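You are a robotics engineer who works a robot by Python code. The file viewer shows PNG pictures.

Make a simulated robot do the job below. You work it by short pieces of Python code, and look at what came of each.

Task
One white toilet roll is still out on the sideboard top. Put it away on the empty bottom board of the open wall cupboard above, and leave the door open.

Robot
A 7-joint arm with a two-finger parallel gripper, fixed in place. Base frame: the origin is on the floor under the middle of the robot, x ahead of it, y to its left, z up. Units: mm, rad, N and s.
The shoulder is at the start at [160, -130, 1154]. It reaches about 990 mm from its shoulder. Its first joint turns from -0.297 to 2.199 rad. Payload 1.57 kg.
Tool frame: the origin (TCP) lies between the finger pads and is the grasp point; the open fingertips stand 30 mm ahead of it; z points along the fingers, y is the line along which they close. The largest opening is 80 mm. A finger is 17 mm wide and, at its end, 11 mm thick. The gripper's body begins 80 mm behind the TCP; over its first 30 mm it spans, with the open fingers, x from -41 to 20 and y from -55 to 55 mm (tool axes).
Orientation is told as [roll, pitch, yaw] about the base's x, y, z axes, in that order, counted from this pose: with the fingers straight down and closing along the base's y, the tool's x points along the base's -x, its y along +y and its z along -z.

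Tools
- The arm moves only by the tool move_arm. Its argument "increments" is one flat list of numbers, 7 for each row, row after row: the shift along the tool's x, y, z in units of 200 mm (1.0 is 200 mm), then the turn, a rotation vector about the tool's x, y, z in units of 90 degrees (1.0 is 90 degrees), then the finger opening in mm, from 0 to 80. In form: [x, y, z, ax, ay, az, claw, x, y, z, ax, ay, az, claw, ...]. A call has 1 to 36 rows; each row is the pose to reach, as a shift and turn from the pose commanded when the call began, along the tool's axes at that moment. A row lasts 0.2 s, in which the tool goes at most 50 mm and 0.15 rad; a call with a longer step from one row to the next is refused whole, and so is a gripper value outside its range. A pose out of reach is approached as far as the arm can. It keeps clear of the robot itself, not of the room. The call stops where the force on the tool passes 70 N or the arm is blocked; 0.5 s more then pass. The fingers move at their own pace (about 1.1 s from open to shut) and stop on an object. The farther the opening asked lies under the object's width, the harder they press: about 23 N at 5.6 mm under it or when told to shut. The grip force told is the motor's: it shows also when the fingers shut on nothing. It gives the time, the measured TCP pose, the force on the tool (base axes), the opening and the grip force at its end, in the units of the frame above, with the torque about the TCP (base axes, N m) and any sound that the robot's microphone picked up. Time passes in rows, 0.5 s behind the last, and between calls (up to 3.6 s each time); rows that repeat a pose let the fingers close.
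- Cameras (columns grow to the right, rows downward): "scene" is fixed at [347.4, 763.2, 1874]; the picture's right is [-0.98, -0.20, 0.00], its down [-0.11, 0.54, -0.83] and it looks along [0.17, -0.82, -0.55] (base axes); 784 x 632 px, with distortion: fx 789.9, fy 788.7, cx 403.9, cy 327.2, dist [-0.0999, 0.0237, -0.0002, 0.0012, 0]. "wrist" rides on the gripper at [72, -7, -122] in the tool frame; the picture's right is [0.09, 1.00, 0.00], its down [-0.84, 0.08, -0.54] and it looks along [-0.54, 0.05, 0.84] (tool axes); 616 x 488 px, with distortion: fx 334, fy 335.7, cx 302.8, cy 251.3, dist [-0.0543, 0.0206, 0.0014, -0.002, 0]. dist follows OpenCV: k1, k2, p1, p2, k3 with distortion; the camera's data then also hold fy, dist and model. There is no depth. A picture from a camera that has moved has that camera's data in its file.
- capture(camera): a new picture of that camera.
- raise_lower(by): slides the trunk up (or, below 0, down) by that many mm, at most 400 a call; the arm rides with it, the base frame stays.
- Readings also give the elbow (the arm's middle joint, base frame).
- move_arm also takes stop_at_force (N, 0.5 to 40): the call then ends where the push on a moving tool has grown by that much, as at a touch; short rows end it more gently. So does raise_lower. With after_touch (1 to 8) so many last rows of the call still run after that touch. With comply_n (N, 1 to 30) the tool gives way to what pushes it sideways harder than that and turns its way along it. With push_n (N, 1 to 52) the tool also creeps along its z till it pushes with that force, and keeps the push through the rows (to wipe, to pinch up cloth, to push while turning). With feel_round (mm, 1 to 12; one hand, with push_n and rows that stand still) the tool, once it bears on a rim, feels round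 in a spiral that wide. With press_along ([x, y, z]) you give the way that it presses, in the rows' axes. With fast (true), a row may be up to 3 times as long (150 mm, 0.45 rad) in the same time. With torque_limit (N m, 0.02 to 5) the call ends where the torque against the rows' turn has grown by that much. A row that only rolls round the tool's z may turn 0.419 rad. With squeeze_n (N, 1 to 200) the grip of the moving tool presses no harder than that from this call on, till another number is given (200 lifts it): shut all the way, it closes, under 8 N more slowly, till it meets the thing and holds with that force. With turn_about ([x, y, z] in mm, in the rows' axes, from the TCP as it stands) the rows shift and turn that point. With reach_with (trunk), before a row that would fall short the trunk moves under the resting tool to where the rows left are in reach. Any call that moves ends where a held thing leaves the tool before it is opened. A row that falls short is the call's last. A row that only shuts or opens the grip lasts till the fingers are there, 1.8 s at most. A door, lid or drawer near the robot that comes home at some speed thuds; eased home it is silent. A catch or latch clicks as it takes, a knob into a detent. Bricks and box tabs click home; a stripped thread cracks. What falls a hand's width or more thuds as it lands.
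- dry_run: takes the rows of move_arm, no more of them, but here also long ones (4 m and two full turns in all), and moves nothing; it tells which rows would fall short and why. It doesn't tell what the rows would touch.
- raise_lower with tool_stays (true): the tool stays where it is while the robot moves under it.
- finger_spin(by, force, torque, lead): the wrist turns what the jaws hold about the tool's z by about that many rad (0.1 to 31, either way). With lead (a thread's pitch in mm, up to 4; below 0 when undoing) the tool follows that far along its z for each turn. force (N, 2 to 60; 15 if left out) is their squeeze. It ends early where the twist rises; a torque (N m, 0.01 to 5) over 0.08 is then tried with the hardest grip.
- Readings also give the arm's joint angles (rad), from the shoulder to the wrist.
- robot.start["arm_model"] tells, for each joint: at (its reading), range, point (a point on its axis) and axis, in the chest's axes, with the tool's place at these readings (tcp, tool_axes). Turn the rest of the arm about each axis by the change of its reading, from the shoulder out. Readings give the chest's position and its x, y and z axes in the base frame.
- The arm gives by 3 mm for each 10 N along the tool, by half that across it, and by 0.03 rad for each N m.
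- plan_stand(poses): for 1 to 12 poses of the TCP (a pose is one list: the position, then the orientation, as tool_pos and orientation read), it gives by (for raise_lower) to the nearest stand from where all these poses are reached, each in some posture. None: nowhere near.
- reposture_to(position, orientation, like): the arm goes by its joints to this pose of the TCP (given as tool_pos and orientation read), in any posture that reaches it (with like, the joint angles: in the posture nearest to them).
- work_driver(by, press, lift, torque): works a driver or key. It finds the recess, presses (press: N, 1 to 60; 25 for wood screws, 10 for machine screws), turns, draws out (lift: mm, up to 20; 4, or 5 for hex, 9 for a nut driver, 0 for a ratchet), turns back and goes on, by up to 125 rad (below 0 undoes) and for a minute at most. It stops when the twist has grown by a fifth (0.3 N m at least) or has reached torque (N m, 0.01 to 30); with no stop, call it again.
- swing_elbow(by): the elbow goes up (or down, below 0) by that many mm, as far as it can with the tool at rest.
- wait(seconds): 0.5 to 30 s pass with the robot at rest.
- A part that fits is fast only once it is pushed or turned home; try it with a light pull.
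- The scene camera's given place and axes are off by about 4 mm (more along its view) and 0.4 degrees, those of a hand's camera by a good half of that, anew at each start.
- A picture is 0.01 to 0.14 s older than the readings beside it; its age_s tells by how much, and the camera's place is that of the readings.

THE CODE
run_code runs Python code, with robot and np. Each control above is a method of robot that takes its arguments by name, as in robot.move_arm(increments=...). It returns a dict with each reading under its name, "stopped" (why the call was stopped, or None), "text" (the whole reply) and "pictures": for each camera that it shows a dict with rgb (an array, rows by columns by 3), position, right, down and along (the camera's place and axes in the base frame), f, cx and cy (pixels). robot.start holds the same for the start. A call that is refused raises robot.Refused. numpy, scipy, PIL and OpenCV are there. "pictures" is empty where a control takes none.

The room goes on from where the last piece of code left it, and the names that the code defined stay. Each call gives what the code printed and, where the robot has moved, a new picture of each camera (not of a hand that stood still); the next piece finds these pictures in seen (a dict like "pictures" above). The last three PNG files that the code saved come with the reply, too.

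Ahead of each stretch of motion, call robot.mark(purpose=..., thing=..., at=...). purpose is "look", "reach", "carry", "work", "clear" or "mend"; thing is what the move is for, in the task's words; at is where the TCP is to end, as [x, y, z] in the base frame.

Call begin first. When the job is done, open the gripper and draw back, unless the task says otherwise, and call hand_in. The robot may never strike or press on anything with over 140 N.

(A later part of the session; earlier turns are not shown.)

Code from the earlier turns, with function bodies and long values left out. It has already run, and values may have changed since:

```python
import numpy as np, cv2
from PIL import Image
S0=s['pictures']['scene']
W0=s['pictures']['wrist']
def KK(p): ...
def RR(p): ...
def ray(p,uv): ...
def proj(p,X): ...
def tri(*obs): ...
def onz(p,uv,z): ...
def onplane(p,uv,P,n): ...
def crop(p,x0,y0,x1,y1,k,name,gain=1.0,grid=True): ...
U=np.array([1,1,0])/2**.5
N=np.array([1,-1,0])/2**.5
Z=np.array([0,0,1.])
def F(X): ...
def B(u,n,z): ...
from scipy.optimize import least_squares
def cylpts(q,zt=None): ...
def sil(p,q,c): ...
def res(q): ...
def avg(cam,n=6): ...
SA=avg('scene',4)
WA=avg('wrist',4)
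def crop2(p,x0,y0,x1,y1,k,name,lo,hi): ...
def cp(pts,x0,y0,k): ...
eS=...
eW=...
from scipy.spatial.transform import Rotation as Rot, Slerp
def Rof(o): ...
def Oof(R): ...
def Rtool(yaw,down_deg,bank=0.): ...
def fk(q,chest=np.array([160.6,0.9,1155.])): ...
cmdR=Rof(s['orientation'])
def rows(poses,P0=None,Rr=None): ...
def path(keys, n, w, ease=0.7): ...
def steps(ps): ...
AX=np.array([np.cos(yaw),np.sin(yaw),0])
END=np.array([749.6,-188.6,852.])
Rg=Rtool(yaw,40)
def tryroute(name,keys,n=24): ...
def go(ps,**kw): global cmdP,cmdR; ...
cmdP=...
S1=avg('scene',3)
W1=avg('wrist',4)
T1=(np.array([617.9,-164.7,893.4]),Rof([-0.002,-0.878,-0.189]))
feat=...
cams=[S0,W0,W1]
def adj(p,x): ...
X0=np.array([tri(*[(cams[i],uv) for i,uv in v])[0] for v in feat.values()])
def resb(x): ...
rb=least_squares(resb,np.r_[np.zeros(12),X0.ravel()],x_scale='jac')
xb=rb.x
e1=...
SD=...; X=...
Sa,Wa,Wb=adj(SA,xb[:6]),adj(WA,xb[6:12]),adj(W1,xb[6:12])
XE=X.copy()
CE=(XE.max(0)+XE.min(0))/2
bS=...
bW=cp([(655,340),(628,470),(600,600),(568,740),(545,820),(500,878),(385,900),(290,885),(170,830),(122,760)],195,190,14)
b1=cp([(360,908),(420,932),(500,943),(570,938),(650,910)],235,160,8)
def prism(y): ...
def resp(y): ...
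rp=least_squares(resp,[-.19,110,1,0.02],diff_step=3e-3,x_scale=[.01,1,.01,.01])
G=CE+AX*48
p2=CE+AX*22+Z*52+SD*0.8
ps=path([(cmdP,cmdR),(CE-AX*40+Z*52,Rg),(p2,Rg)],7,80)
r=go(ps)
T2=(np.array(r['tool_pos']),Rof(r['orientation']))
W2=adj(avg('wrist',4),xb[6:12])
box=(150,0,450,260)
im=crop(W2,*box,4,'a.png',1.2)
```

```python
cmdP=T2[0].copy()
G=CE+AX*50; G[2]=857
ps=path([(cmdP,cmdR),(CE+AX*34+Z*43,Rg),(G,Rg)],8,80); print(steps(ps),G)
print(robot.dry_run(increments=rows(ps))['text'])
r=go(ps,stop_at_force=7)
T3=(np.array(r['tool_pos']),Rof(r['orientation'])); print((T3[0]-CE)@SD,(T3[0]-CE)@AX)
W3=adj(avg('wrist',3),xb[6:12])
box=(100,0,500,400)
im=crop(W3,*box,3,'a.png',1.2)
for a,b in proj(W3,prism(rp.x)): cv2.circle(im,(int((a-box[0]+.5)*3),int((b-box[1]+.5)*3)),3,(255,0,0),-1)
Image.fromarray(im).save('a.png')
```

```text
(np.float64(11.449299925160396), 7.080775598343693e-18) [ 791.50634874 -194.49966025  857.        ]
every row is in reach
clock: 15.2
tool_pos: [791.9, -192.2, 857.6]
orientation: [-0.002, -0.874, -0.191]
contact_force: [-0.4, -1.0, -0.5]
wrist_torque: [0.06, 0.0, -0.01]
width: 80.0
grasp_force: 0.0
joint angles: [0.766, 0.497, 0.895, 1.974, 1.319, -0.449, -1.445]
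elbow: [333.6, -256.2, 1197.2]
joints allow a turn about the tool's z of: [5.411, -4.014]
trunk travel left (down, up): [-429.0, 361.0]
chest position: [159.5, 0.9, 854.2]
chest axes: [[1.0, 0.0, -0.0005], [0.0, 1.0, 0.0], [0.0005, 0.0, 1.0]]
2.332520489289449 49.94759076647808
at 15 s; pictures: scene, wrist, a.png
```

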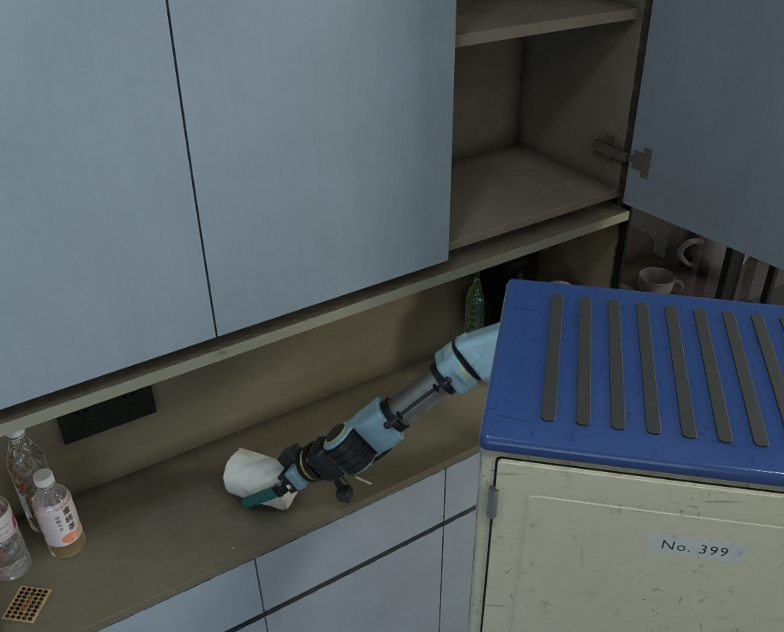

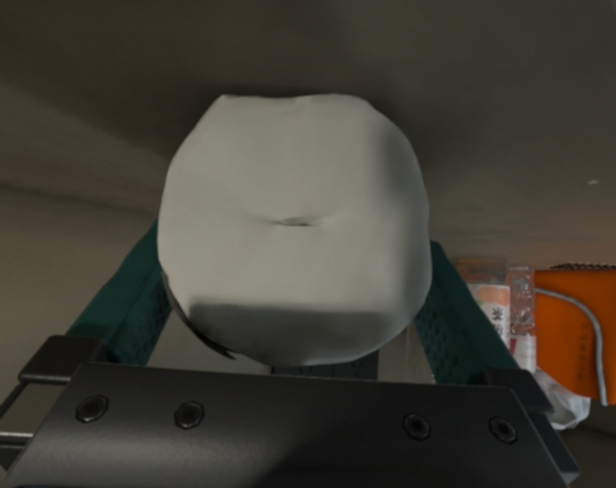

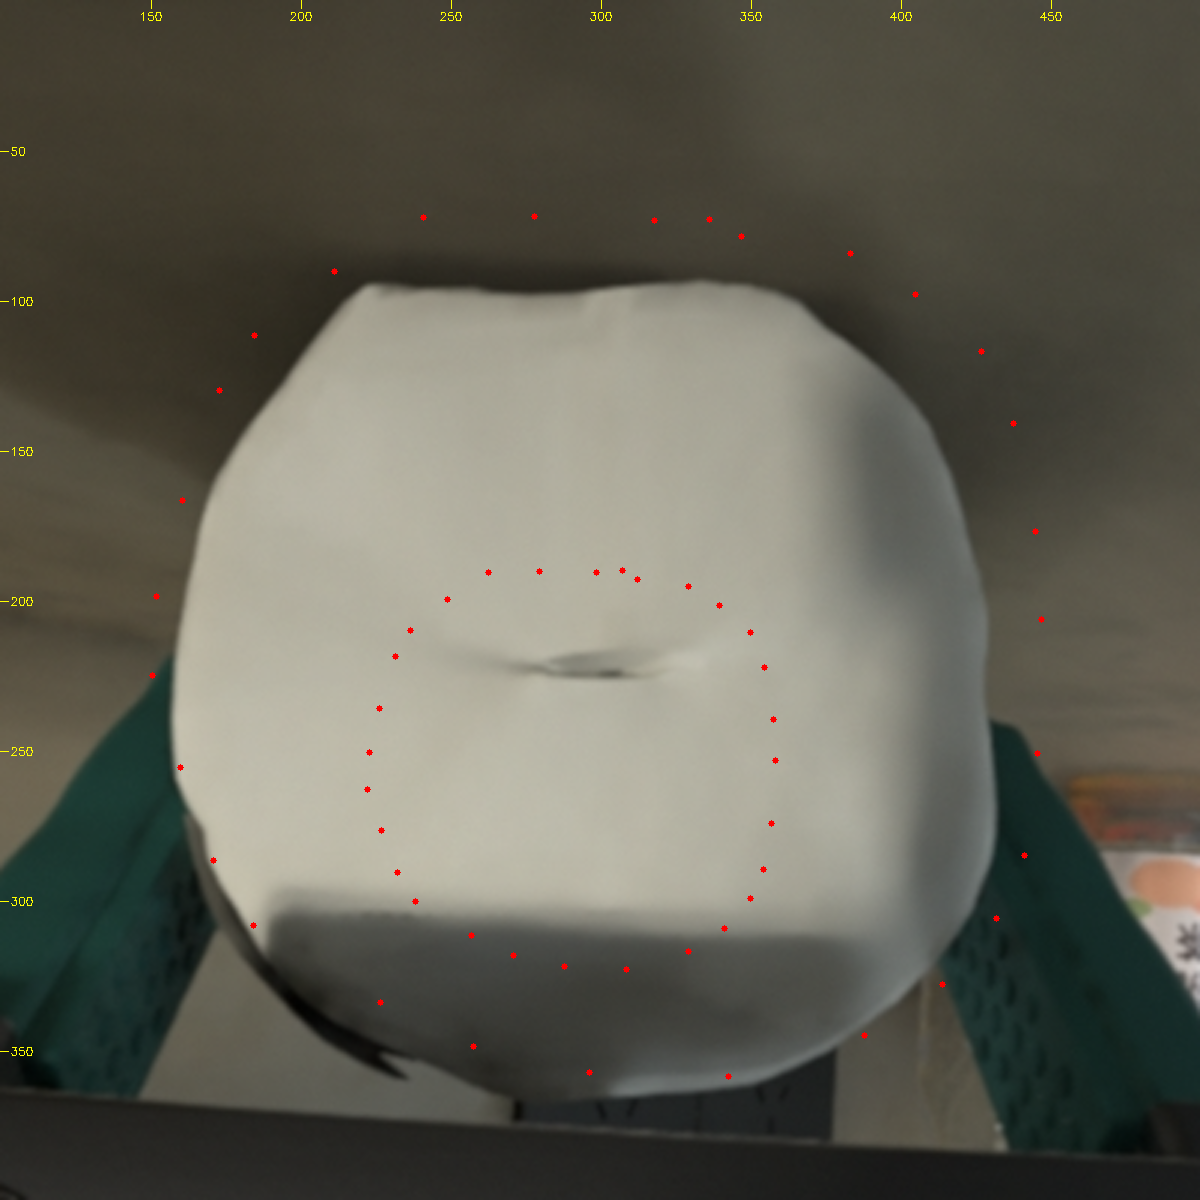

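```python
cmdP=T3[0].copy()
r=go([(cmdP,cmdR,55)],squeeze_n=16)
Sb=adj(S1,xb[:6])
crop2(Sb,435,0,675,270,4,'a.png',5,130)
for n0 in (596,):
  for k,uv in {'ledge right top':(628,211),'ledge right bottom':(627,220),'door corner':(448,260),'door top':(456,0)}.items():
    print(k,F(onplane(Sb,uv,N*n0,N)))
for n0 in (612,618):
  for k,uv in {'board right top':(618,189.5),'board left top':(470,235.5),'shelf2 bot':(636,18),'shelf2 bot l':(457,47)}.items():
    print(n0,k,F(onplane(Sb,uv,N*n0,N)))
for z in (1278,1284): print('back corner',F(onz(Sb,(516,144),z)))
print('back wall',F(onz(Sb,(300,407),819)),F(onz(Sb,(100,485),819)))
for uv in [(623,203),(690,229),(783,269)]: print('door',F(onz(Sb,uv,1261)))
print(F(cmdP))
def route(y1,y2,y3,dn=40,n=34):
    return path([(cmdP,cmdR),(cmdP+Z*40-AX*8,Rg),(B(365,580,1030),Rg),(B(300,490,1200),Rtool(y1,dn)),(B(170,485,1345),Rtool(y2,dn)),(B(-20,495,1375),Rtool((y2+y3)/2,dn)),(B(-80,560,1372),Rtool(y3,40))],n,55)
for a in [(-.2,-.3,-.6),(-.2,-.45,-.785),(-.1,-.2,-.5),(-.2,-.3,-.6,50),(-.2,-.45,-.785,50),(-.2,-.45,-.785,58)]:
    print(a,robot.dry_run(increments=rows(route(*a)))['text'])
```

```text
clock: 16.9
tool_pos: [791.2, -193.2, 857.9]
orientation: [-0.003, -0.873, -0.189]
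contact_force: [0.0, 0.2, -0.1]
mean force: [-0.24, -0.57, 0.25]
wrist_torque: [0.0, -0.01, 0.02]
width: 57.6
grasp_force: 9.6
joint angles: [0.766, 0.497, 0.894, 1.976, 1.325, -0.449, -1.447]
elbow: [333.6, -256.2, 1197.2]
joints allow a turn about the tool's z of: [5.411, -4.014]
trunk travel left (down, up): [-429.0, 361.0]
chest position: [159.5, 0.9, 854.2]
chest axes: [[1.0, 0.0, -0.0005], [0.0, 1.0, 0.0], [0.0005, 0.0, 1.0]]
ledge right top [-315.7  596.  1240.3]
ledge right bottom [-317.2  596.  1221.1]
door corner [ 106.4  596.  1261.2]
door top [ 108.6  596.  1662.5]
612 board right top [-296.7  612.  1282.7]
612 board left top [  50.8  612.  1283. ]
612 shelf2 bot [-277.   612.  1595.1]
612 shelf2 bot l [  91.9  612.  1593.8]
618 board right top [-303.8  618.  1278.8]
618 board left top [  45.9  618.  1279.1]
618 shelf2 bot [-284.1  618.  1593.2]
618 shelf2 bot l [  87.3  618.  1591.9]
back corner [-298.3  905.  1278. ]
back corner [-287.4  893.  1284. ]
back wall [254.9 893.1 819. ] [679.5 893.  819. ]
door [-298.   596.4 1261. ]
door [-318.3  455.8 1261. ]
door [-333.1  276.7 1261. ]
[424.1 695.9 857.6]
(-0.2, -0.3, -0.6) would fall short: row 18, 19, 20, 21, 22, 23, 24, 25, 26, 27, 28, 29, 30, 31, 32, 33, 34 (row 18: joint 3 at its end (1 is at the shoulder); short by 28.0 mm and 0.0 rad; another posture of the arm reaches the last pose; with reach_with the robot looks for a place from which the rows are in reach)
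(-0.2, -0.45, -0.785) would fall short: row 18, 19, 20, 21, 22, 23, 24, 25, 26, 27, 28, 29, 30, 31, 32, 33, 34 (row 18: joint 3 at its end (1 is at the shoulder); short by 27.0 mm and 0.017 rad; another posture of the arm reaches the last pose; with reach_with the robot looks for a place from which the rows are in reach)
(-0.1, -0.2, -0.5) would fall short: row 17, 18, 19, 20, 21, 22, 23, 24, 25, 26, 27, 28, 29, 30, 31, 32, 33, 34 (row 17: joint 3 at its end (1 is at the shoulder); short by 7.0 mm and 0.0 rad; another posture of the arm reaches the last pose; with reach_with the robot looks for a place from which the rows are in reach)
(-0.2, -0.3, -0.6, 50) every row is in reach
(-0.2, -0.45, -0.785, 50) every row is in reach
(-0.2, -0.45, -0.785, 58) would fall short: row 25, 26, 27, 28, 29, 30, 31, 32, 33, 34 (row 25: joint 1, 6 at its end (1 is at the shoulder); short by 10.0 mm and 0.017 rad; another posture of the arm reaches the last pose; with reach_with the robot looks for a place from which the rows are in reach)
at 17 s; pictures: scene, wrist, a.png
```

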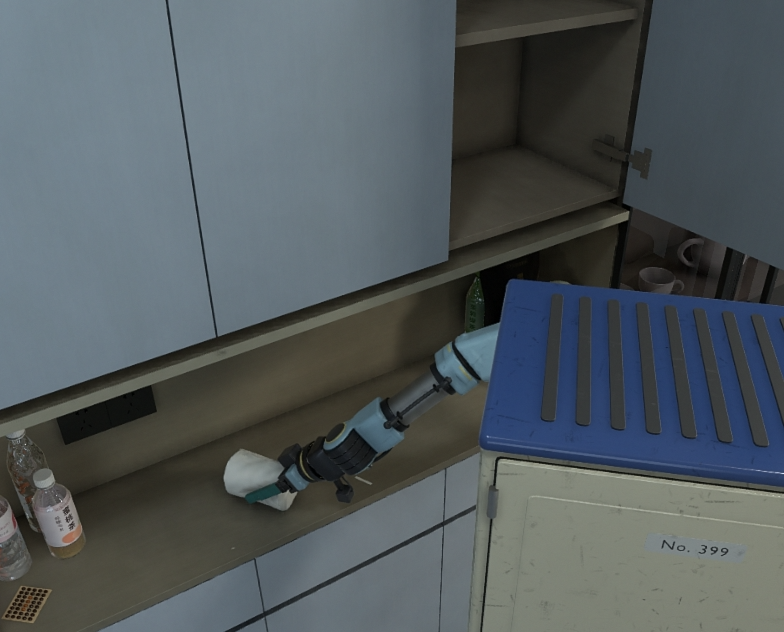

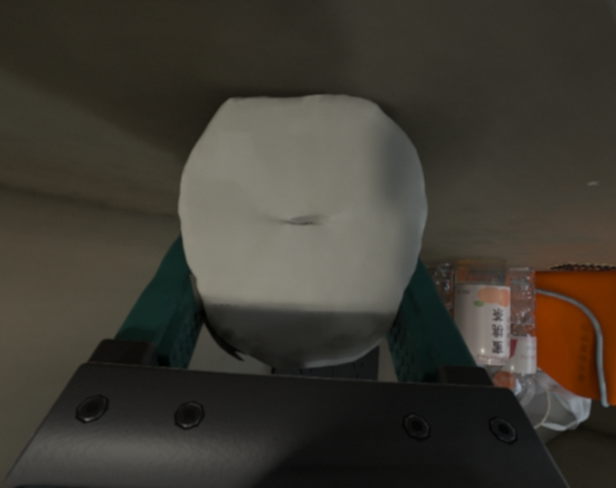

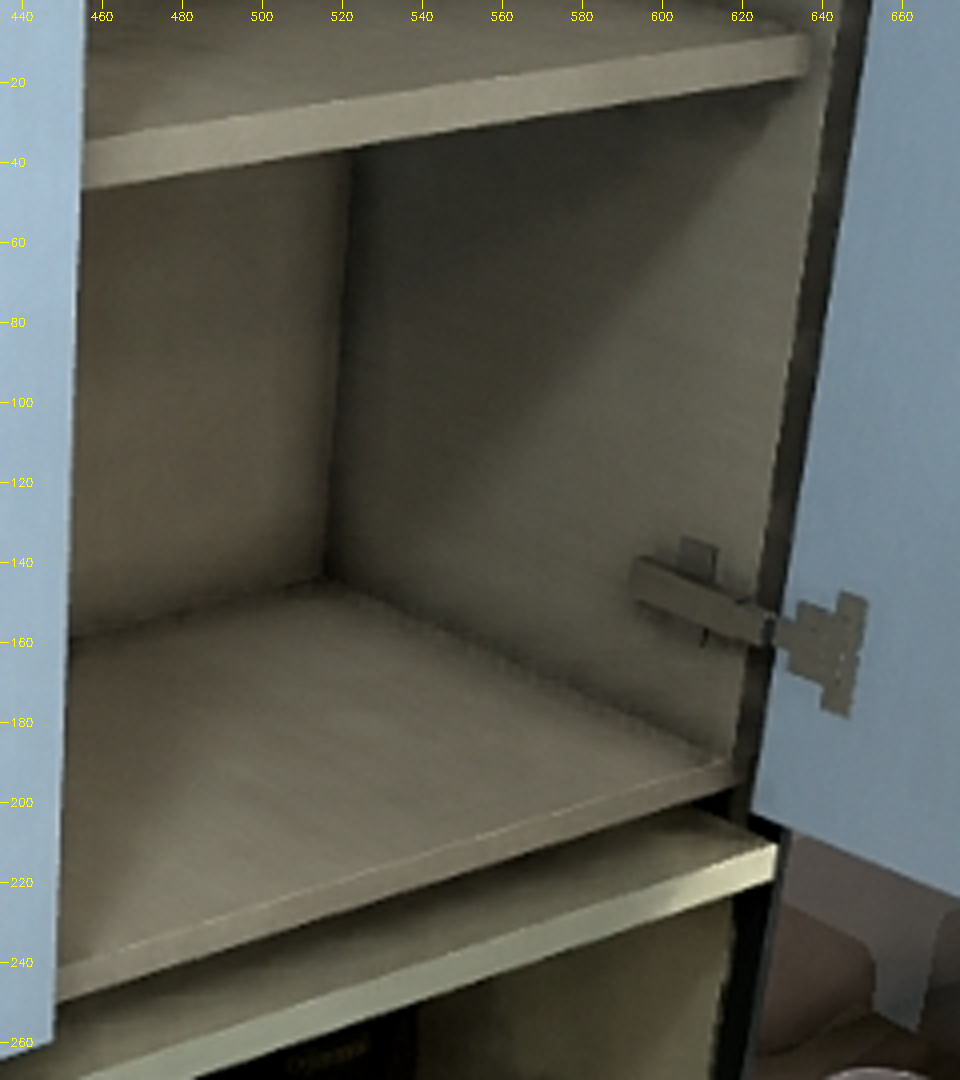

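```python
PL=B(-75,730,1320); 
robot.mark(purpose='carry',thing='white toilet roll',at=[float(x) for x in PL])
ps=path([(cmdP,cmdR),(cmdP+Z*30-AX*3,Rg),(cmdP+Z*65-AX*18,Rg)],4,55)
r=go(ps)
def route(y1,y2,y3,dn=40,nn=490,n=30):
    return path([(cmdP,cmdR),(B(365,580,1040),Rtool(-.2,(40+dn)/2)),(B(300,nn+5,1190),Rtool(y1,dn)),(B(170,nn,1335),Rtool(y2,dn)),(B(0,nn+10,1368),Rtool((y2+y3)/2,(dn*2+40)/3)),(B(-65,590,1362),Rtool(y3,41)),(PL+Z*25,Rtool(y3,40))],n,55)
for dn in (40,44,47,50,53):
  for a in [(-.2,-.3,-.6),(-.25,-.45,-.785),(-.35,-.6,-.785)]:
    p=route(*a,dn); print(a,dn,np.round(steps(p),2),robot.dry_run(increments=rows(p))['text'][:170])
```

```text
clock: 19.0
tool_pos: [774.1, -189.7, 921.2]
orientation: [0.001, -0.873, -0.196]
contact_force: [-0.3, 0.0, -1.4]
wrist_torque: [0.04, 0.01, 0.01]
width: 56.3
grasp_force: 6.8
joint angles: [0.845, 0.349, 0.953, 1.951, 1.717, -0.391, -1.78]
elbow: [287.5, -229.9, 1226.6]
joints allow a turn about the tool's z of: [5.76, -1.222]
trunk travel left (down, up): [-429.0, 361.0]
chest position: [159.5, 0.9, 854.2]
chest axes: [[1.0, 0.0, -0.0005], [0.0, 1.0, 0.0], [0.0005, 0.0, 1.0]]
(-0.2, -0.3, -0.6) 40 [37.64  0.06] would fall short: row 13, 14, 15, 16, 17, 18, 19, 20, 21, 22, 23, 24, 25, 26, 27, 28, 29, 30 (row 13: joint 3 at its end (1 is at the shoulder); short by 29.0 mm and 0.0 
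(-0.25, -0.45, -0.785) 40 [37.64  0.07] would fall short: row 13, 14, 15, 16, 17, 18, 19, 20, 21, 22, 23, 24, 25, 26, 27, 28, 29 (row 13: joint 3 at its end (1 is at the shoulder); short by 18.0 mm and 0.017 ra
(-0.35, -0.6, -0.785) 40 [37.64  0.05] would fall short: row 14, 15, 16, 17, 18, 19, 20, 21, 22, 23, 24, 25, 26, 27, 28, 29, 30 (row 14: joint 3 at its end (1 is at the shoulder); short by 29.0 mm and 0.035 ra
(-0.2, -0.3, -0.6) 44 [37.64  0.06] would fall short: row 14, 15, 16, 17, 18, 19, 20, 21, 22, 23, 24, 25, 26, 27 (row 14: joint 3 at its end (1 is at the shoulder); short by 40.0 mm and 0.017 rad; another p
(-0.25, -0.45, -0.785) 44 [37.64  0.07] would fall short: row 14, 15, 16, 17, 18, 19, 20, 21, 22, 23, 24, 25, 26, 27 (row 14: joint 3 at its end (1 is at the shoulder); short by 31.0 mm and 0.035 rad; another p
(-0.35, -0.6, -0.785) 44 [37.64  0.05] would fall short: row 15, 16, 17, 18, 19, 20, 21, 22, 23, 24, 25, 26, 27, 28 (row 15: joint 3 at its end (1 is at the shoulder); short by 35.0 mm and 0.052 rad; another p
(-0.2, -0.3, -0.6) 47 [37.64  0.07] would fall short: row 14, 15, 16, 17, 18, 19, 20, 21, 22, 23, 24, 25, 26, 27 (row 14: joint 3 at its end (1 is at the shoulder); short by 18.0 mm and 0.0 rad; another pos
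(-0.25, -0.45, -0.785) 47 [37.64  0.07] would fall short: row 15, 16, 17, 18, 19, 20, 21, 22, 23, 24, 25, 26 (row 15: joint 3 at its end (1 is at the shoulder); short by 39.0 mm and 0.035 rad; another posture o
(-0.35, -0.6, -0.785) 47 [37.64  0.05] would fall short: row 19, 20, 21, 22, 23, 24, 25, 26, 27, 28, 29, 30 (row 19: joint 2, 5 at its end (1 is at the shoulder); short by 37.0 mm and 0.035 rad; another postur
(-0.2, -0.3, -0.6) 50 [37.64  0.07] would fall short: row 15, 16, 17, 18, 19, 20, 21, 22, 23, 24, 25 (row 15: joint 3 at its end (1 is at the shoulder); short by 10.0 mm and 0.0 rad; another posture of the 
(-0.25, -0.45, -0.785) 50 [37.64  0.08] would fall short: row 19, 20, 21, 22, 23, 24, 25, 26, 27, 28, 29, 30 (row 19: joint 2, 5 at its end (1 is at the shoulder); short by 19.0 mm and 0.017 rad; another postur
(-0.35, -0.6, -0.785) 50 [37.64  0.05] would fall short: row 20, 21, 22, 23, 24, 25, 26, 27, 28, 29, 30 (row 20: joint 2, 5 at its end (1 is at the shoulder); short by 19.0 mm and 0.017 rad; another posture of
(-0.2, -0.3, -0.6) 53 [37.64  0.08] would fall short: row 17, 18, 19, 20, 21, 22, 23, 24 (row 17: joint 3 at its end (1 is at the shoulder); short by 26.0 mm and 0.017 rad; another posture of the arm reache
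(-0.25, -0.45, -0.785) 53 [37.64  0.08] would fall short: row 20, 21, 22, 23, 24, 25, 26, 27, 28, 29, 30 (row 20: joint 2, 5, 7 at its end (1 is at the shoulder); short by 11.0 mm and 0.017 rad; another posture
(-0.35, -0.6, -0.785) 53 [37.64  0.06] would fall short: row 21, 22, 23, 24, 25, 26, 27, 28, 29, 30 (row 21: joint 2, 5, 7 at its end (1 is at the shoulder); short by 18.0 mm and 0.017 rad; another posture of
at 19 s; pictures: scene, wrist
```

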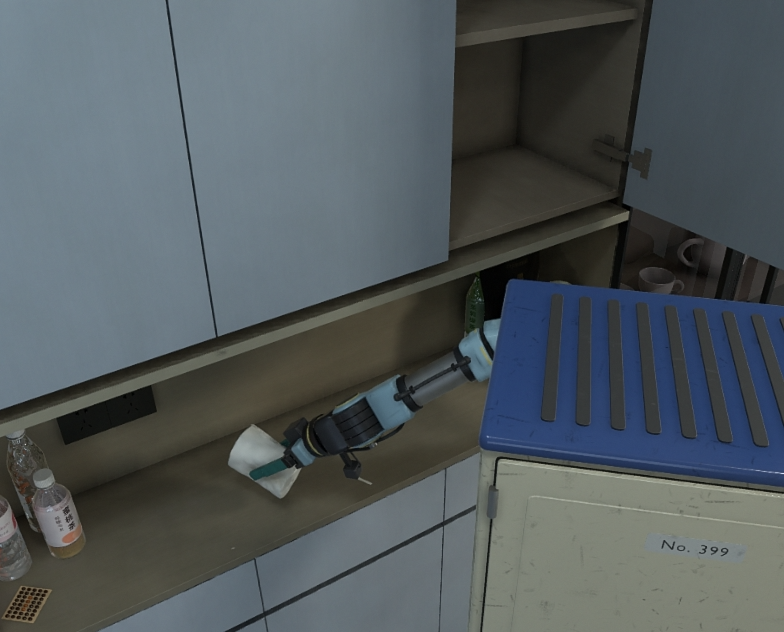

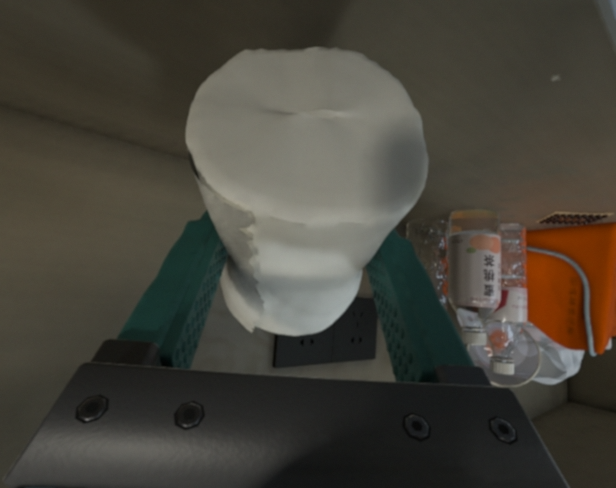

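```python
T4=(np.array(r['tool_pos']),Rof(r['orientation']))
W4a=seen['wrist']
c=robot.capture(camera='wrist'); print(c['text'])
W4=adj(avg('wrist',3),xb[6:12]); S4=adj(avg('scene',3),xb[:6])
print(np.abs(cv2.GaussianBlur(W4['rgb'],(0,0),1.5)-cv2.GaussianBlur(W4a['rgb'].astype(float),(0,0),1.5)).max())
crop2(W4,140,20,470,370,3,'a.png',10,170)
crop2(S4,215,410,325,520,9,'b.png',20,210)
```

```text
taken
3.0510698571521004
at 19 s; pictures: a.png, b.png
```

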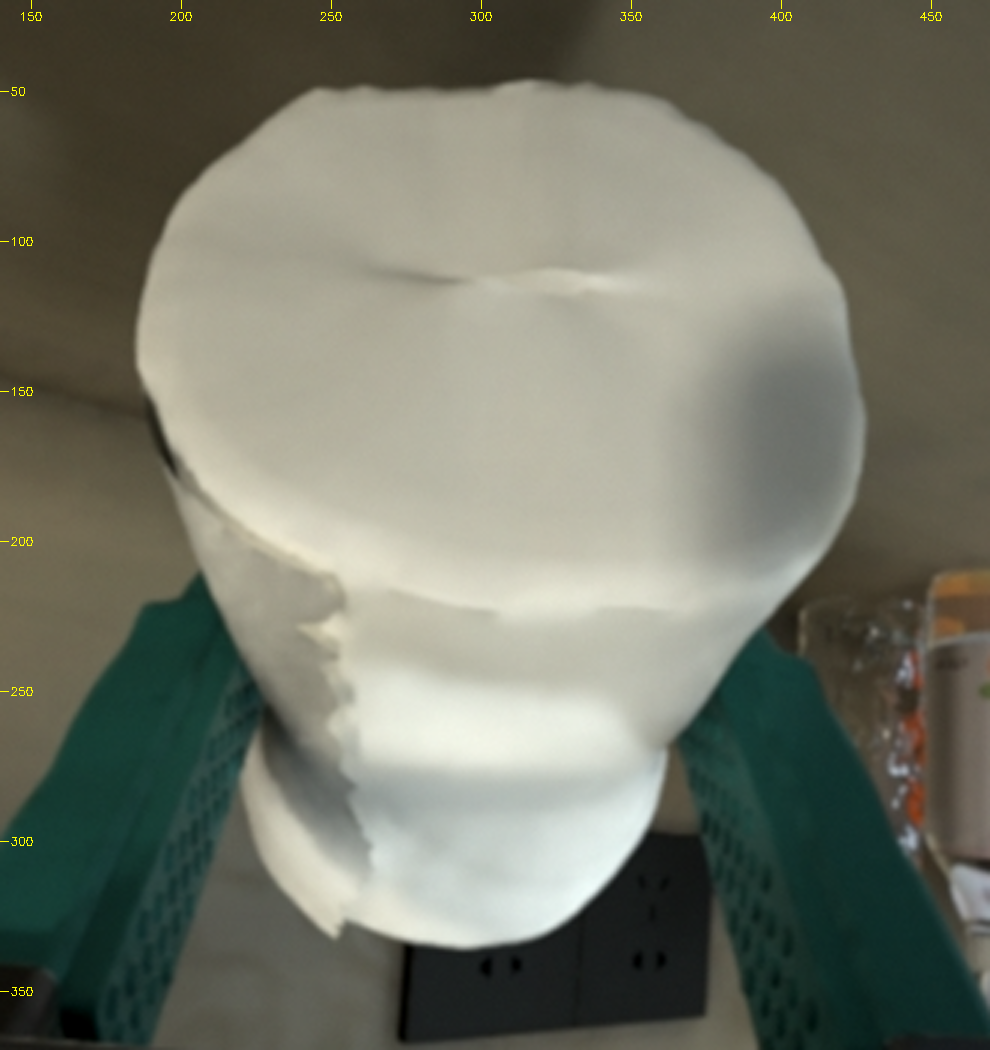

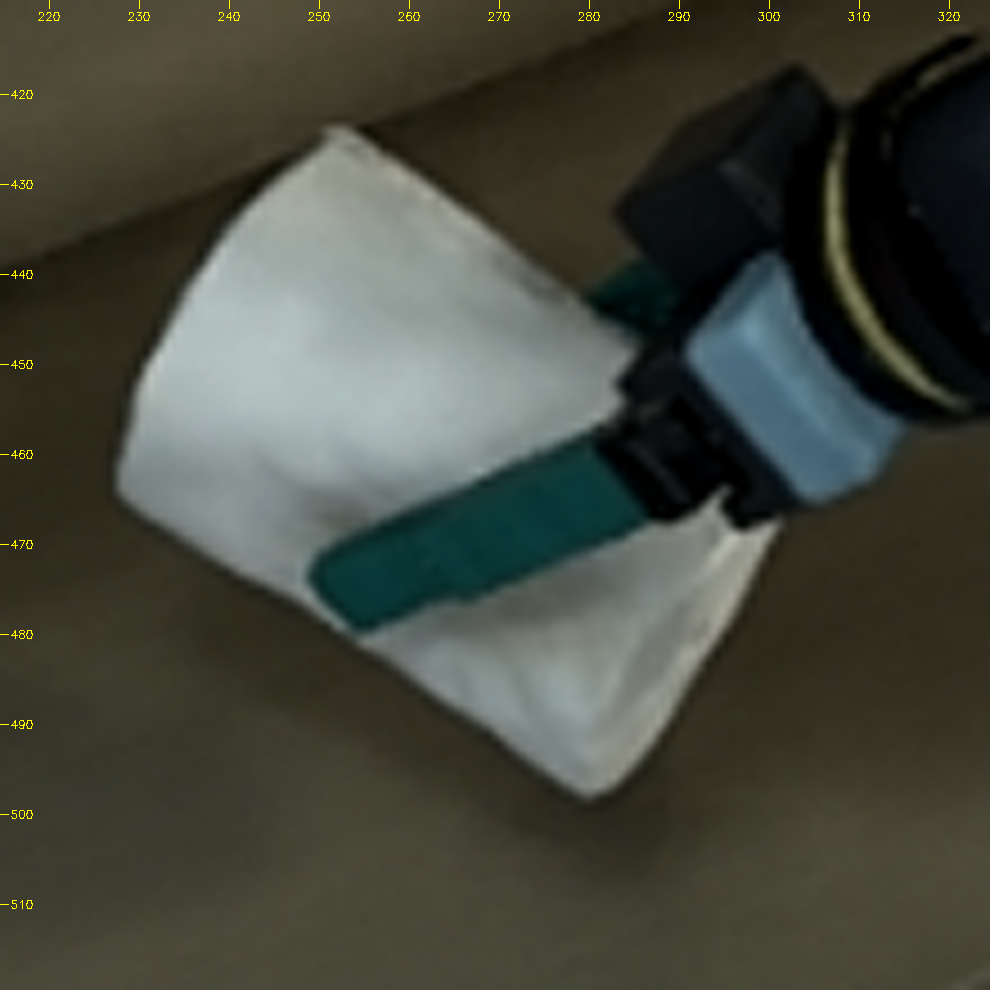

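```python
M=np.c_[(prism(rp.x)-CE-AX*55)@AX,(prism(rp.x)-CE)@SD,prism(rp.x)[:,2]-CE[2]]
nE=len(XE)
def posed(y): return Rot.from_euler('xyz',y[3:6]).apply(M*np.array([y[6],y[7],y[8]]))+y[:3]
oS=cp([(590,798),(480,720),(350,640),(220,565),(118,490),(140,380),(230,220),(300,155),(450,195),(560,280),(630,340),(778,540),(720,650),(650,760)],215,410,9)
oWe=cp([(318,88),(450,88),(540,80),(660,100),(780,185),(840,290),(865,420),(850,515),(790,585),(680,612),(500,612),(380,590),(280,555),(190,485),(137,350),(150,270),(180,200),(250,140)],140,20,3)
oWf=cp([(250,820),(280,880),(370,928),(470,948),(560,925),(630,850)],140,20,3)
def resr(y,Wc,Sc,oS,oWe,oWf):
    X=posed(y);o=[]
    if Sc is not None:
        h=cv2.convexHull(proj(Sc,X).astype(np.float32));o+=[2*cv2.pointPolygonTest(h,(float(a),float(c)),True) for a,c in oS]
    h=proj(Wc,X[:nE]).astype(np.float32);o+=[.4*cv2.pointPolygonTest(h,(float(a),float(c)),True) for a,c in oWe]
    h=proj(Wc,X[nE:]).astype(np.float32);o+=[.5*cv2.pointPolygonTest(h,(float(a),float(c)),True) for a,c in oWf]
    return np.r_[o,(y[6:]-1)*40]
sc=np.array([1,1,1,.01,.01,.01,.01,.01,.01])
def fitroll(y0,*a):
    f=lambda d: resr(y0+d*sc,*a)
    jac=lambda d: np.array([(f(d+e*.1)-f(d-e*.1))/.2 for e in np.eye(9)]).T
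    rr=least_squares(f,np.zeros(9),jac); return y0+rr.x*sc,np.std(rr.fun)
y4,e=fitroll(np.r_[T4[0]+AX*5-Z*10,0,-.45,-.19,1,1,1],W4,S4,oS,oWe,oWf)
print(y4.round(3),e,'centre in tool',T4[1].T@(y4[:3]-T4[0]),'along',(y4[:3]-T4[0])@AX,'dz',y4[2]-T4[0][2],'lowest',posed(y4)[:,2].min())
for p,nm,box,k in ((W4,'a.png',(140,20,470,370),3),(S4,'b.png',(215,410,325,520),9)):
    im=crop(p,*box,k,nm,1.1)
    for a,b in proj(p,posed(y4)): cv2.circle(im,(int((a-box[0]+.5)*k),int((b-box[1]+.5)*k)),3,(255,0,0),-1)
    Image.fromarray(im).save(nm)
```

```text
[ 7.85914e+02 -1.94658e+02  9.09324e+02 -4.60000e-02 -3.66000e-01
 -2.15000e-01  1.00300e+00  9.64000e-01  1.00700e+00] 1.3452278561122784 centre in tool [ 1.03471664 -2.57976303 17.24721637] along 12.54263411193771 dz -11.87637934146187 lowest 851.9733011541366
at 19 s; pictures: a.png, b.png
```

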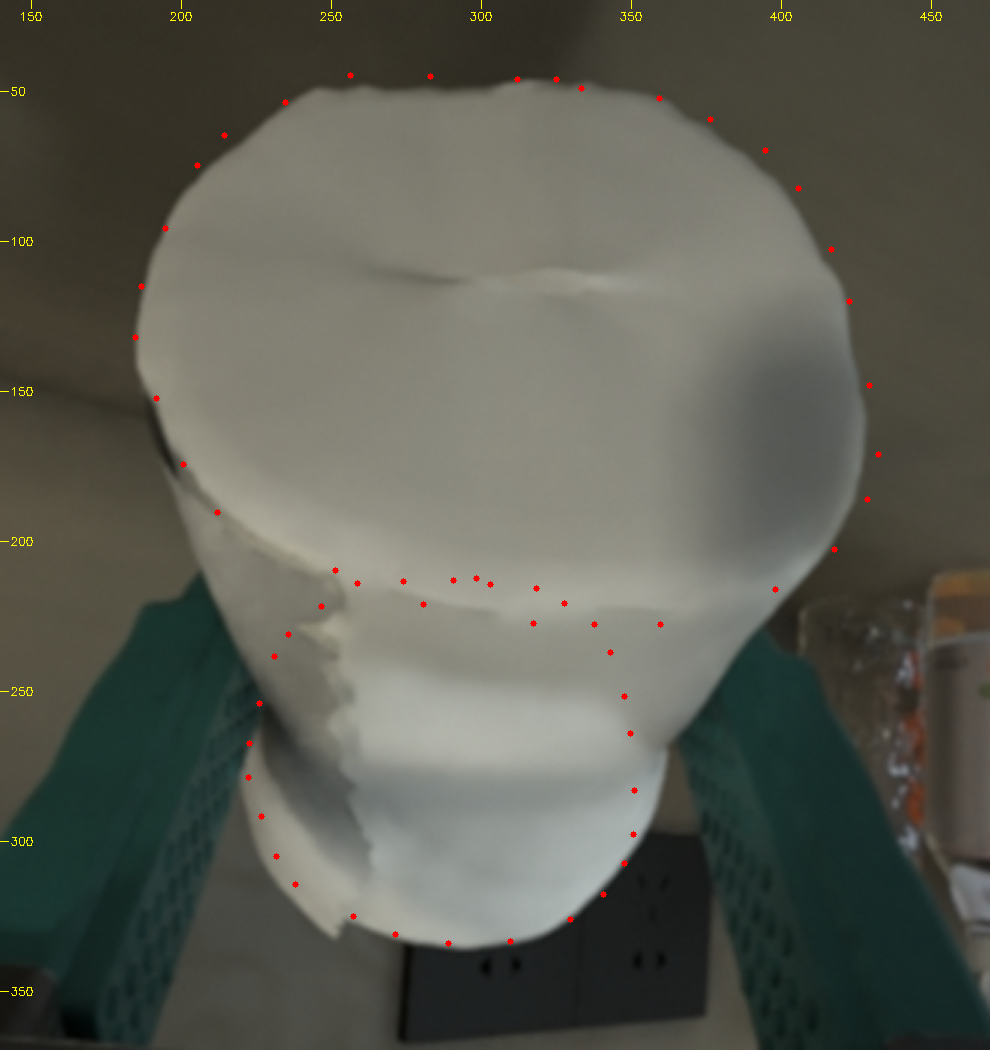

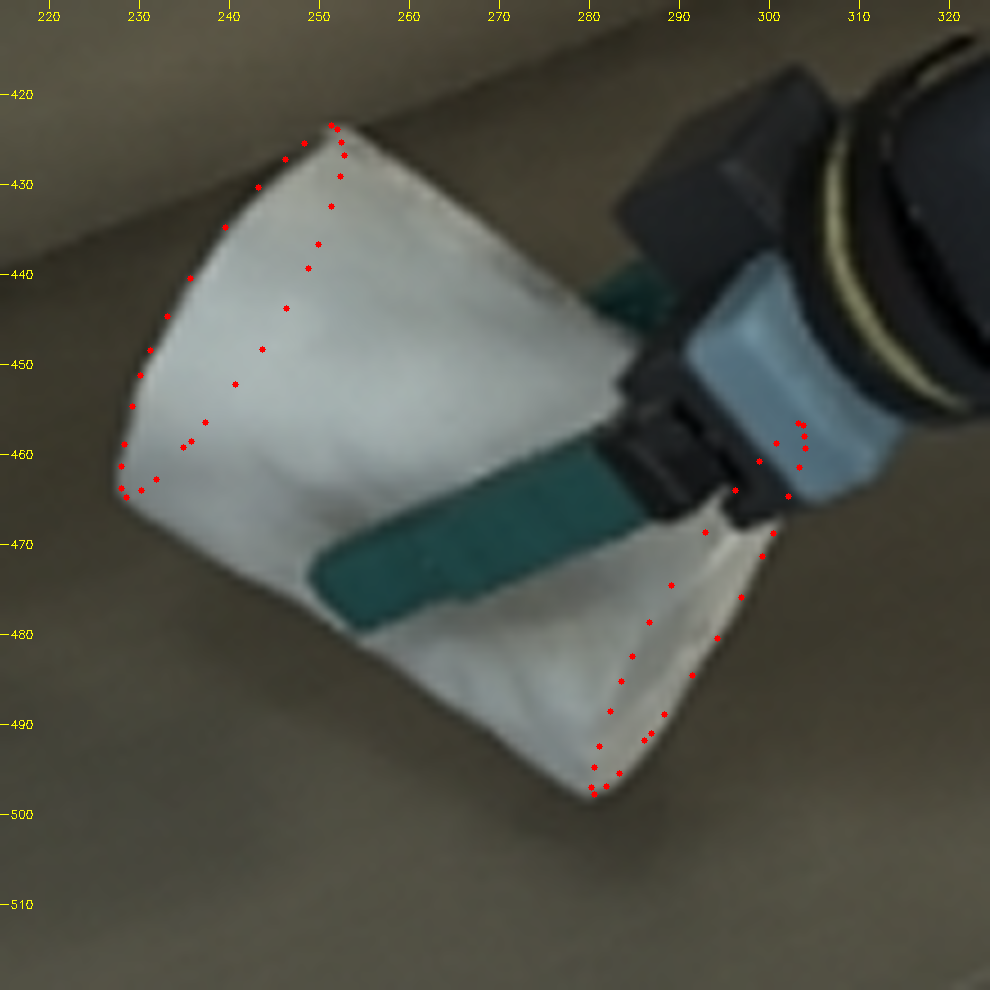

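```python
r=go([(cmdP,cmdR,44)])
W5=adj(avg('wrist',3),xb[6:12]); S5=adj(avg('scene',3),xb[:6])
for p,nm,box,k in ((W5,'a.png',(140,20,470,370),3),(S5,'b.png',(215,410,325,520),9)):
    im=crop(p,*box,k,nm,1.1)
    for a,b in proj(p,posed(y4)): cv2.circle(im,(int((a-box[0]+.5)*k),int((b-box[1]+.5)*k)),3,(255,0,0),-1)
    Image.fromarray(im).save(nm)
```

```text
clock: 20.1
tool_pos: [775.8, -189.5, 921.5]
orientation: [0.001, -0.869, -0.191]
contact_force: [1.1, -0.2, -1.8]
mean force: [-0.27, -0.09, -1.39]
wrist_torque: [0.03, 0.03, -0.01]
width: 46.7
grasp_force: 11.1
joint angles: [0.845, 0.353, 0.958, 1.944, 1.735, -0.398, -1.799]
elbow: [290.1, -230.3, 1227.0]
joints allow a turn about the tool's z of: [5.76, -1.222]
trunk travel left (down, up): [-429.0, 361.0]
chest position: [159.6, 0.9, 854.2]
chest axes: [[1.0, 0.0, -0.0006], [0.0, 1.0, 0.0], [0.0006, 0.0, 1.0]]
at 20 s; pictures: scene, wrist, a.png, b.png
```

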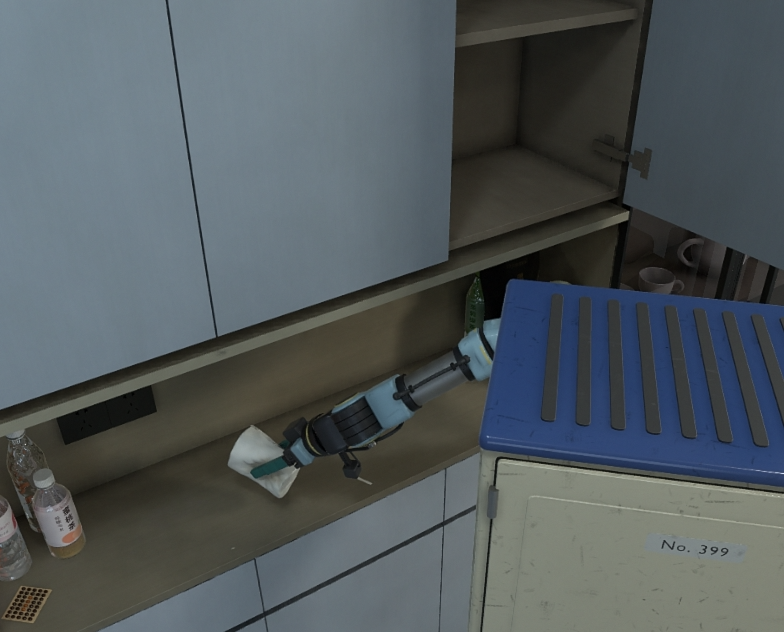

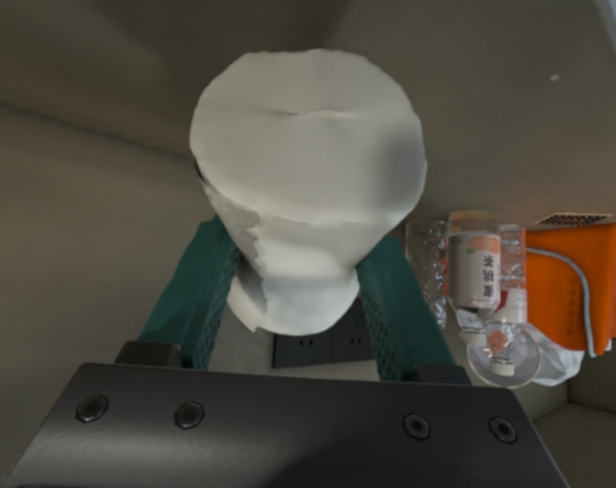

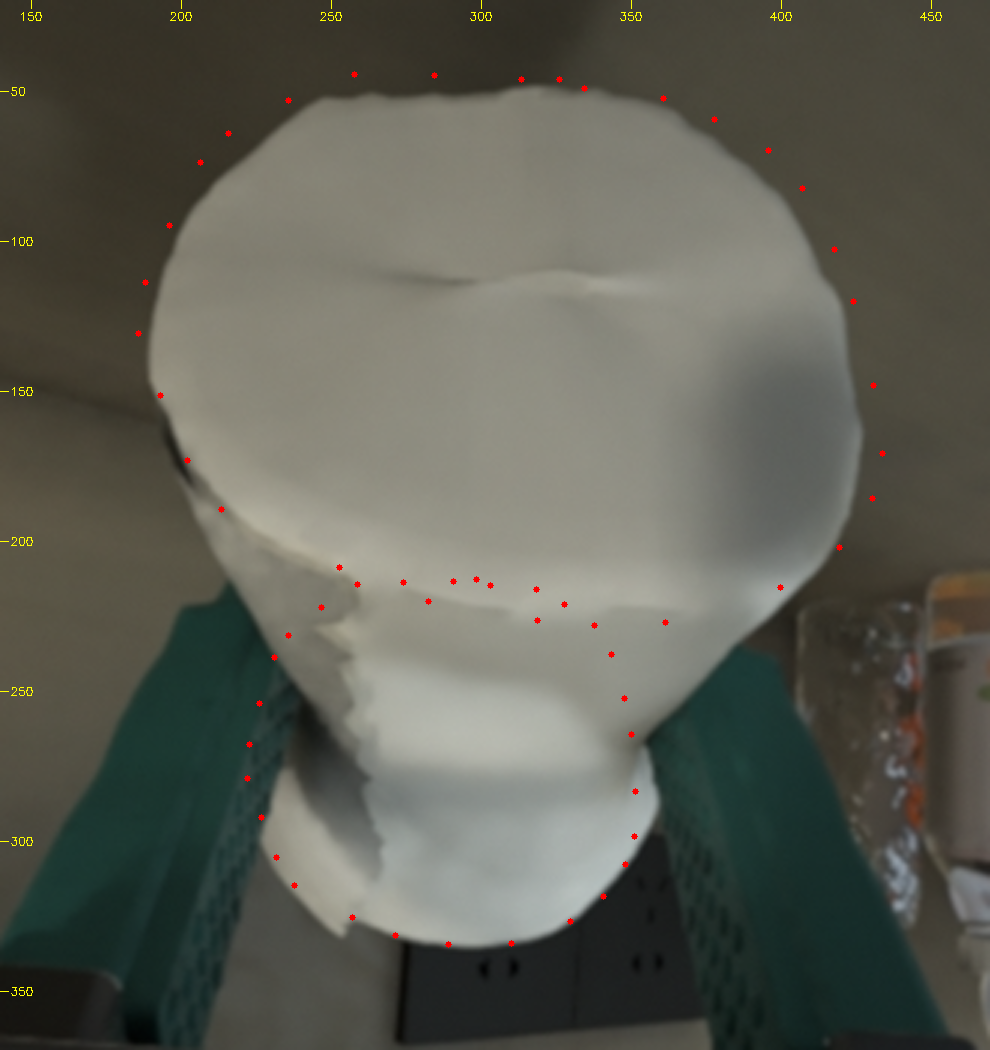

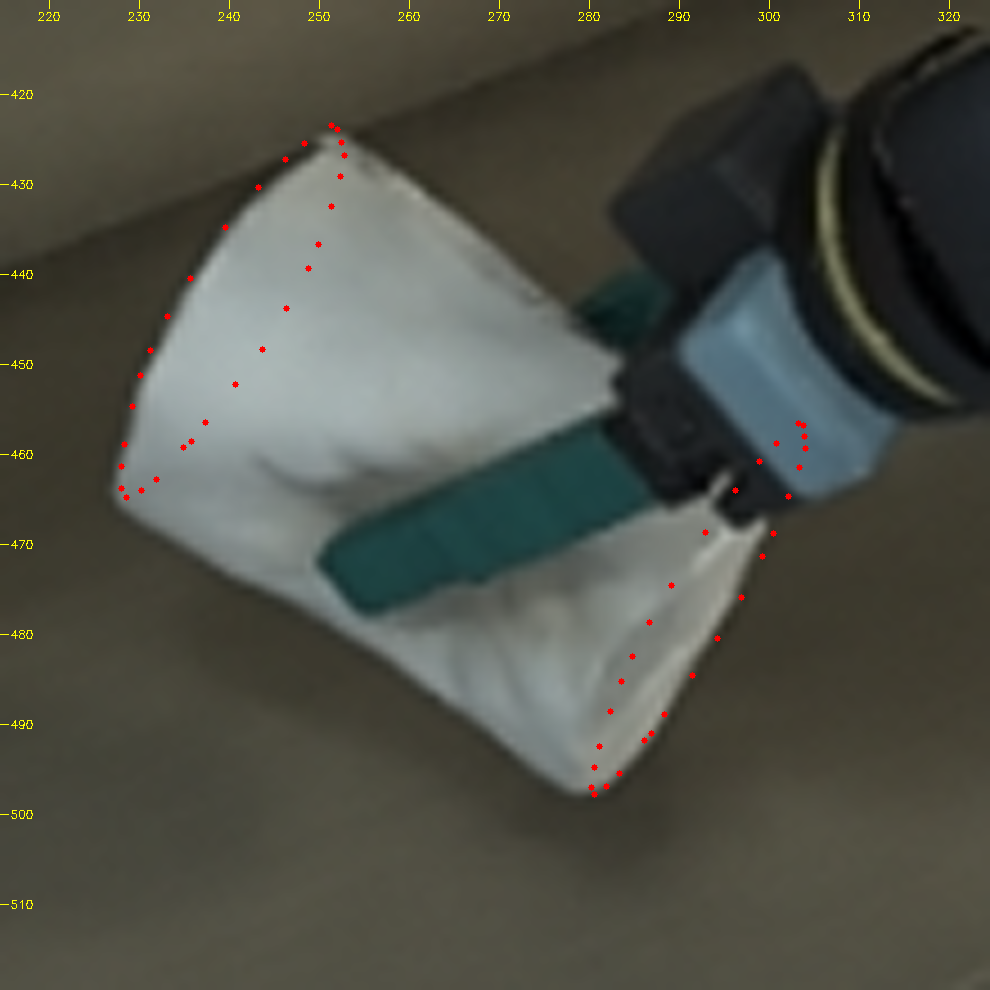

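```python
import time,re
T5=(np.array(r['tool_pos']),Rof(r['orientation'])); cmdP=T5[0].copy()
rollT=(posed(y4)-T4[0])@T4[1]
def clear(ps):
    # least distance of roll/hand samples to cupboard boxes
    hand=np.array([[x,y,z] for x in(-58,22) for y in(-55,55) for z in(-80,-120)]+[[x,y,30] for x in(-9,9) for y in(-52,52)]+[[95,y,z] for y in(-25,12) for z in(-115,-150)])
    boxes=[((100,1500),(594,900),(1219,2200)),((-320,1500),(594,900),(1219,1242)),((-320,1500),(610,900),(1240,1283)),((-320,1500),(610,900),(1592,1612)),((-345,-285),(200,900),(1240,2200))]
    def d(X):
        f=np.c_[X@U,X@N,X[:,2]];return min(np.linalg.norm(np.maximum(0,np.maximum(np.array(b)[:,0]-f,f-np.array(b)[:,1])),axis=1).min() for b in boxes)
    return np.array([[d(rollT@R.T+P),d(hand@R.T+P),d((P-R[:,2]*225)[None])-48] for P,R,w in ps])
def short(t):
    return 'OK' if t.startswith('every') else re.sub(r'would fall short: row ([\d, ]+)',lambda m:'%d rows '%len(m.group(1).split(',')),t)[:75]
def routeH(dz,y1,y2,y3,dn,dnE=50,nn=485,n=30):
    P0=cmdP+Z*dz
    ks=[(P0,cmdR),(B(365,570,max(1060,P0[2]+50)),Rtool(-.2,(40+dn)/2)),(B(300,nn+3,1195),Rtool(y1,dn)),(B(170,nn,1335),Rtool(y2,dn)),(B(20,nn+12,1378),Rtool((y2+y3)/2,(dn*2+dnE)/3)),(B(-55,590,1375),Rtool(y3,dnE)),(B(-65,710,1364),Rtool(y3,dnE))]
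    return path(ks,n,44)
def routeL(dz,y1,y2,y3,dn,dnE=50,nn=485,n=30):
    P0=cmdP+Z*dz
    ks=[(P0,cmdR),(B(180,600,max(1020,P0[2]+10)),Rtool(y1,(40+dn)/2)),(B(-40,530,1120),Rtool(y2,dn)),(B(-100,nn,1220),Rtool(y2,dn)),(B(-100,nn+15,1345),Rtool(y2,dn)),(B(-85,590,1375),Rtool((y2+y3)/2,dnE)),(B(-65,710,1364),Rtool(y3,dnE))]
    return path(ks,n,44)
def dry(p,dz=0): return short(robot.dry_run(increments=rows([(P-Z*dz,R,w) for P,R,w in p]))['text'])
t0=time.time()
for nm,rt in (('H',routeH),('L',routeL)):
  for dz in (0,60,130):
    for dn in (50,60,70):
      for a in [(-.2,-.3,-.6),(-.35,-.6,-.785)]:
        p=rt(dz,*a,dn); print(nm,dz,dn,a,clear(p).min(0).round(),dry(p,dz))
print(time.time()-t0)
```

```text
H 0 50 (-0.2, -0.3, -0.6) [17. 43. 22.] 16 rows (row 15: joint 3 at its end (1 is at the shoulder); short by 24.0 m
H 0 50 (-0.35, -0.6, -0.785) [17. 43. 23.] 8 rows (row 23: joint 1, 2, 7 at its end (1 is at the shoulder); short by 1
H 0 60 (-0.2, -0.3, -0.6) [17. 34. 22.] 8 rows (row 20: joint 1, 6 at its end (1 is at the shoulder); short by 22.0
H 0 60 (-0.35, -0.6, -0.785) [17. 36. 23.] 9 rows (row 22: joint 1, 7 at its end (1 is at the shoulder); short by 25.0
H 0 70 (-0.2, -0.3, -0.6) [17. 24. 22.] 12 rows (row 17: joint 5, 6 at its end (1 is at the shoulder); short by 24.
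H 0 70 (-0.35, -0.6, -0.785) [17. 25. 23.] 11 rows (row 17: joint 1, 5, 6 at its end (1 is at the shoulder); short by 
H 60 50 (-0.2, -0.3, -0.6) [17. 45. 22.] 14 rows (row 14: joint 3 at its end (1 is at the shoulder); short by 24.0 m
H 60 50 (-0.35, -0.6, -0.785) [17. 46. 23.] 13 rows (row 15: joint 3 at its end (1 is at the shoulder); short by 25.0 m
H 60 60 (-0.2, -0.3, -0.6) [17. 35. 22.] 8 rows (row 17: joint 3 at its end (1 is at the shoulder); short by 25.0 mm
H 60 60 (-0.35, -0.6, -0.785) [17. 37. 23.] 7 rows (row 18: joint 3, 6 at its end (1 is at the shoulder); short by 34.0
H 60 70 (-0.2, -0.3, -0.6) [17. 25. 22.] 3 rows (row 20: joint 1, 6 at its end (1 is at the shoulder); short by 25.0
H 60 70 (-0.35, -0.6, -0.785) [17. 25. 23.] 4 rows (row 19: joint 1, 6 at its end (1 is at the shoulder); short by 24.0
H 130 50 (-0.2, -0.3, -0.6) [17. 11. 14.] 14 rows (row 14: joint 3 at its end (1 is at the shoulder); short by 36.0 m
H 130 50 (-0.35, -0.6, -0.785) [17. 11. 14.] 14 rows (row 14: joint 3 at its end (1 is at the shoulder); short by 11.0 m
H 130 60 (-0.2, -0.3, -0.6) [17.  6. 13.] 11 rows (row 15: joint 3 at its end (1 is at the shoulder); short by 9.0 mm
H 130 60 (-0.35, -0.6, -0.785) [17.  6. 13.] 10 rows (row 16: joint 3 at its end (1 is at the shoulder); short by 20.0 m
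H 130 70 (-0.2, -0.3, -0.6) [17.  3. 13.] 6 rows (row 19: joint 1, 3 at its end (1 is at the shoulder); short by 31.0
H 130 70 (-0.35, -0.6, -0.785) [17.  3. 13.] 6 rows (row 19: joint 3, 6 at its end (1 is at the shoulder); short by 33.0
L 0 50 (-0.2, -0.3, -0.6) [17. 39. 22.] 17 rows (row 14: joint 1, 3 at its end (1 is at the shoulder); short by 28.
L 0 50 (-0.35, -0.6, -0.785) [17. 52. 23.] 17 rows (row 14: joint 1, 3 at its end (1 is at the shoulder); short by 38.
L 0 60 (-0.2, -0.3, -0.6) [17. 25. 22.] 16 rows (row 15: joint 1, 3 at its end (1 is at the shoulder); short by 20.
L 0 60 (-0.35, -0.6, -0.785) [17. 38. 23.] 15 rows (row 15: joint 1, 3 at its end (1 is at the shoulder); short by 28.
L 0 70 (-0.2, -0.3, -0.6) [17. 10. 22.] 15 rows (row 16: joint 1, 3 at its end (1 is at the shoulder); short by 6.0
L 0 70 (-0.35, -0.6, -0.785) [17. 20. 23.] 14 rows (row 16: joint 1, 3 at its end (1 is at the shoulder); short by 10.
L 60 50 (-0.2, -0.3, -0.6) [17. 40. 22.] 12 rows (row 14: joint 1, 3 at its end (1 is at the shoulder); short by 10.
L 60 50 (-0.35, -0.6, -0.785) [17. 52. 23.] 12 rows (row 14: joint 1, 3 at its end (1 is at the shoulder); short by 14.
L 60 60 (-0.2, -0.3, -0.6) [17. 26. 22.] 11 rows (row 15: joint 1, 3 at its end (1 is at the shoulder); short by 7.0
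L 60 60 (-0.35, -0.6, -0.785) [17. 40. 23.] 11 rows (row 15: joint 1, 3 at its end (1 is at the shoulder); short by 10.
L 60 70 (-0.2, -0.3, -0.6) [17. 11. 22.] 9 rows (row 16: joint 1, 3 at its end (1 is at the shoulder); short by 7.0 
L 60 70 (-0.35, -0.6, -0.785) [17. 22. 23.] 9 rows (row 16: joint 1, 3 at its end (1 is at the shoulder); short by 8.0 
L 130 50 (-0.2, -0.3, -0.6) [17. 29. 12.] 11 rows (row 15: joint 1, 3 at its end (1 is at the shoulder); short by 24.
L 130 50 (-0.35, -0.6, -0.785) [17. 34. 12.] 11 rows (row 15: joint 1, 3 at its end (1 is at the shoulder); short by 24.
L 130 60 (-0.2, -0.3, -0.6) [17. 17. 12.] 10 rows (row 16: joint 1, 3 at its end (1 is at the shoulder); short by 26.
L 130 60 (-0.35, -0.6, -0.785) [17. 26. 12.] 10 rows (row 16: joint 1, 3 at its end (1 is at the shoulder); short by 26.
L 130 70 (-0.2, -0.3, -0.6) [17.  3. 12.] 9 rows (row 17: joint 1, 3 at its end (1 is at the shoulder); short by 37.0
L 130 70 (-0.35, -0.6, -0.785) [17. 14. 12.] 9 rows (row 17: joint 1, 3 at its end (1 is at the shoulder); short by 36.0
47.60733509063721
at 20 s; pictures: scene, wrist
```

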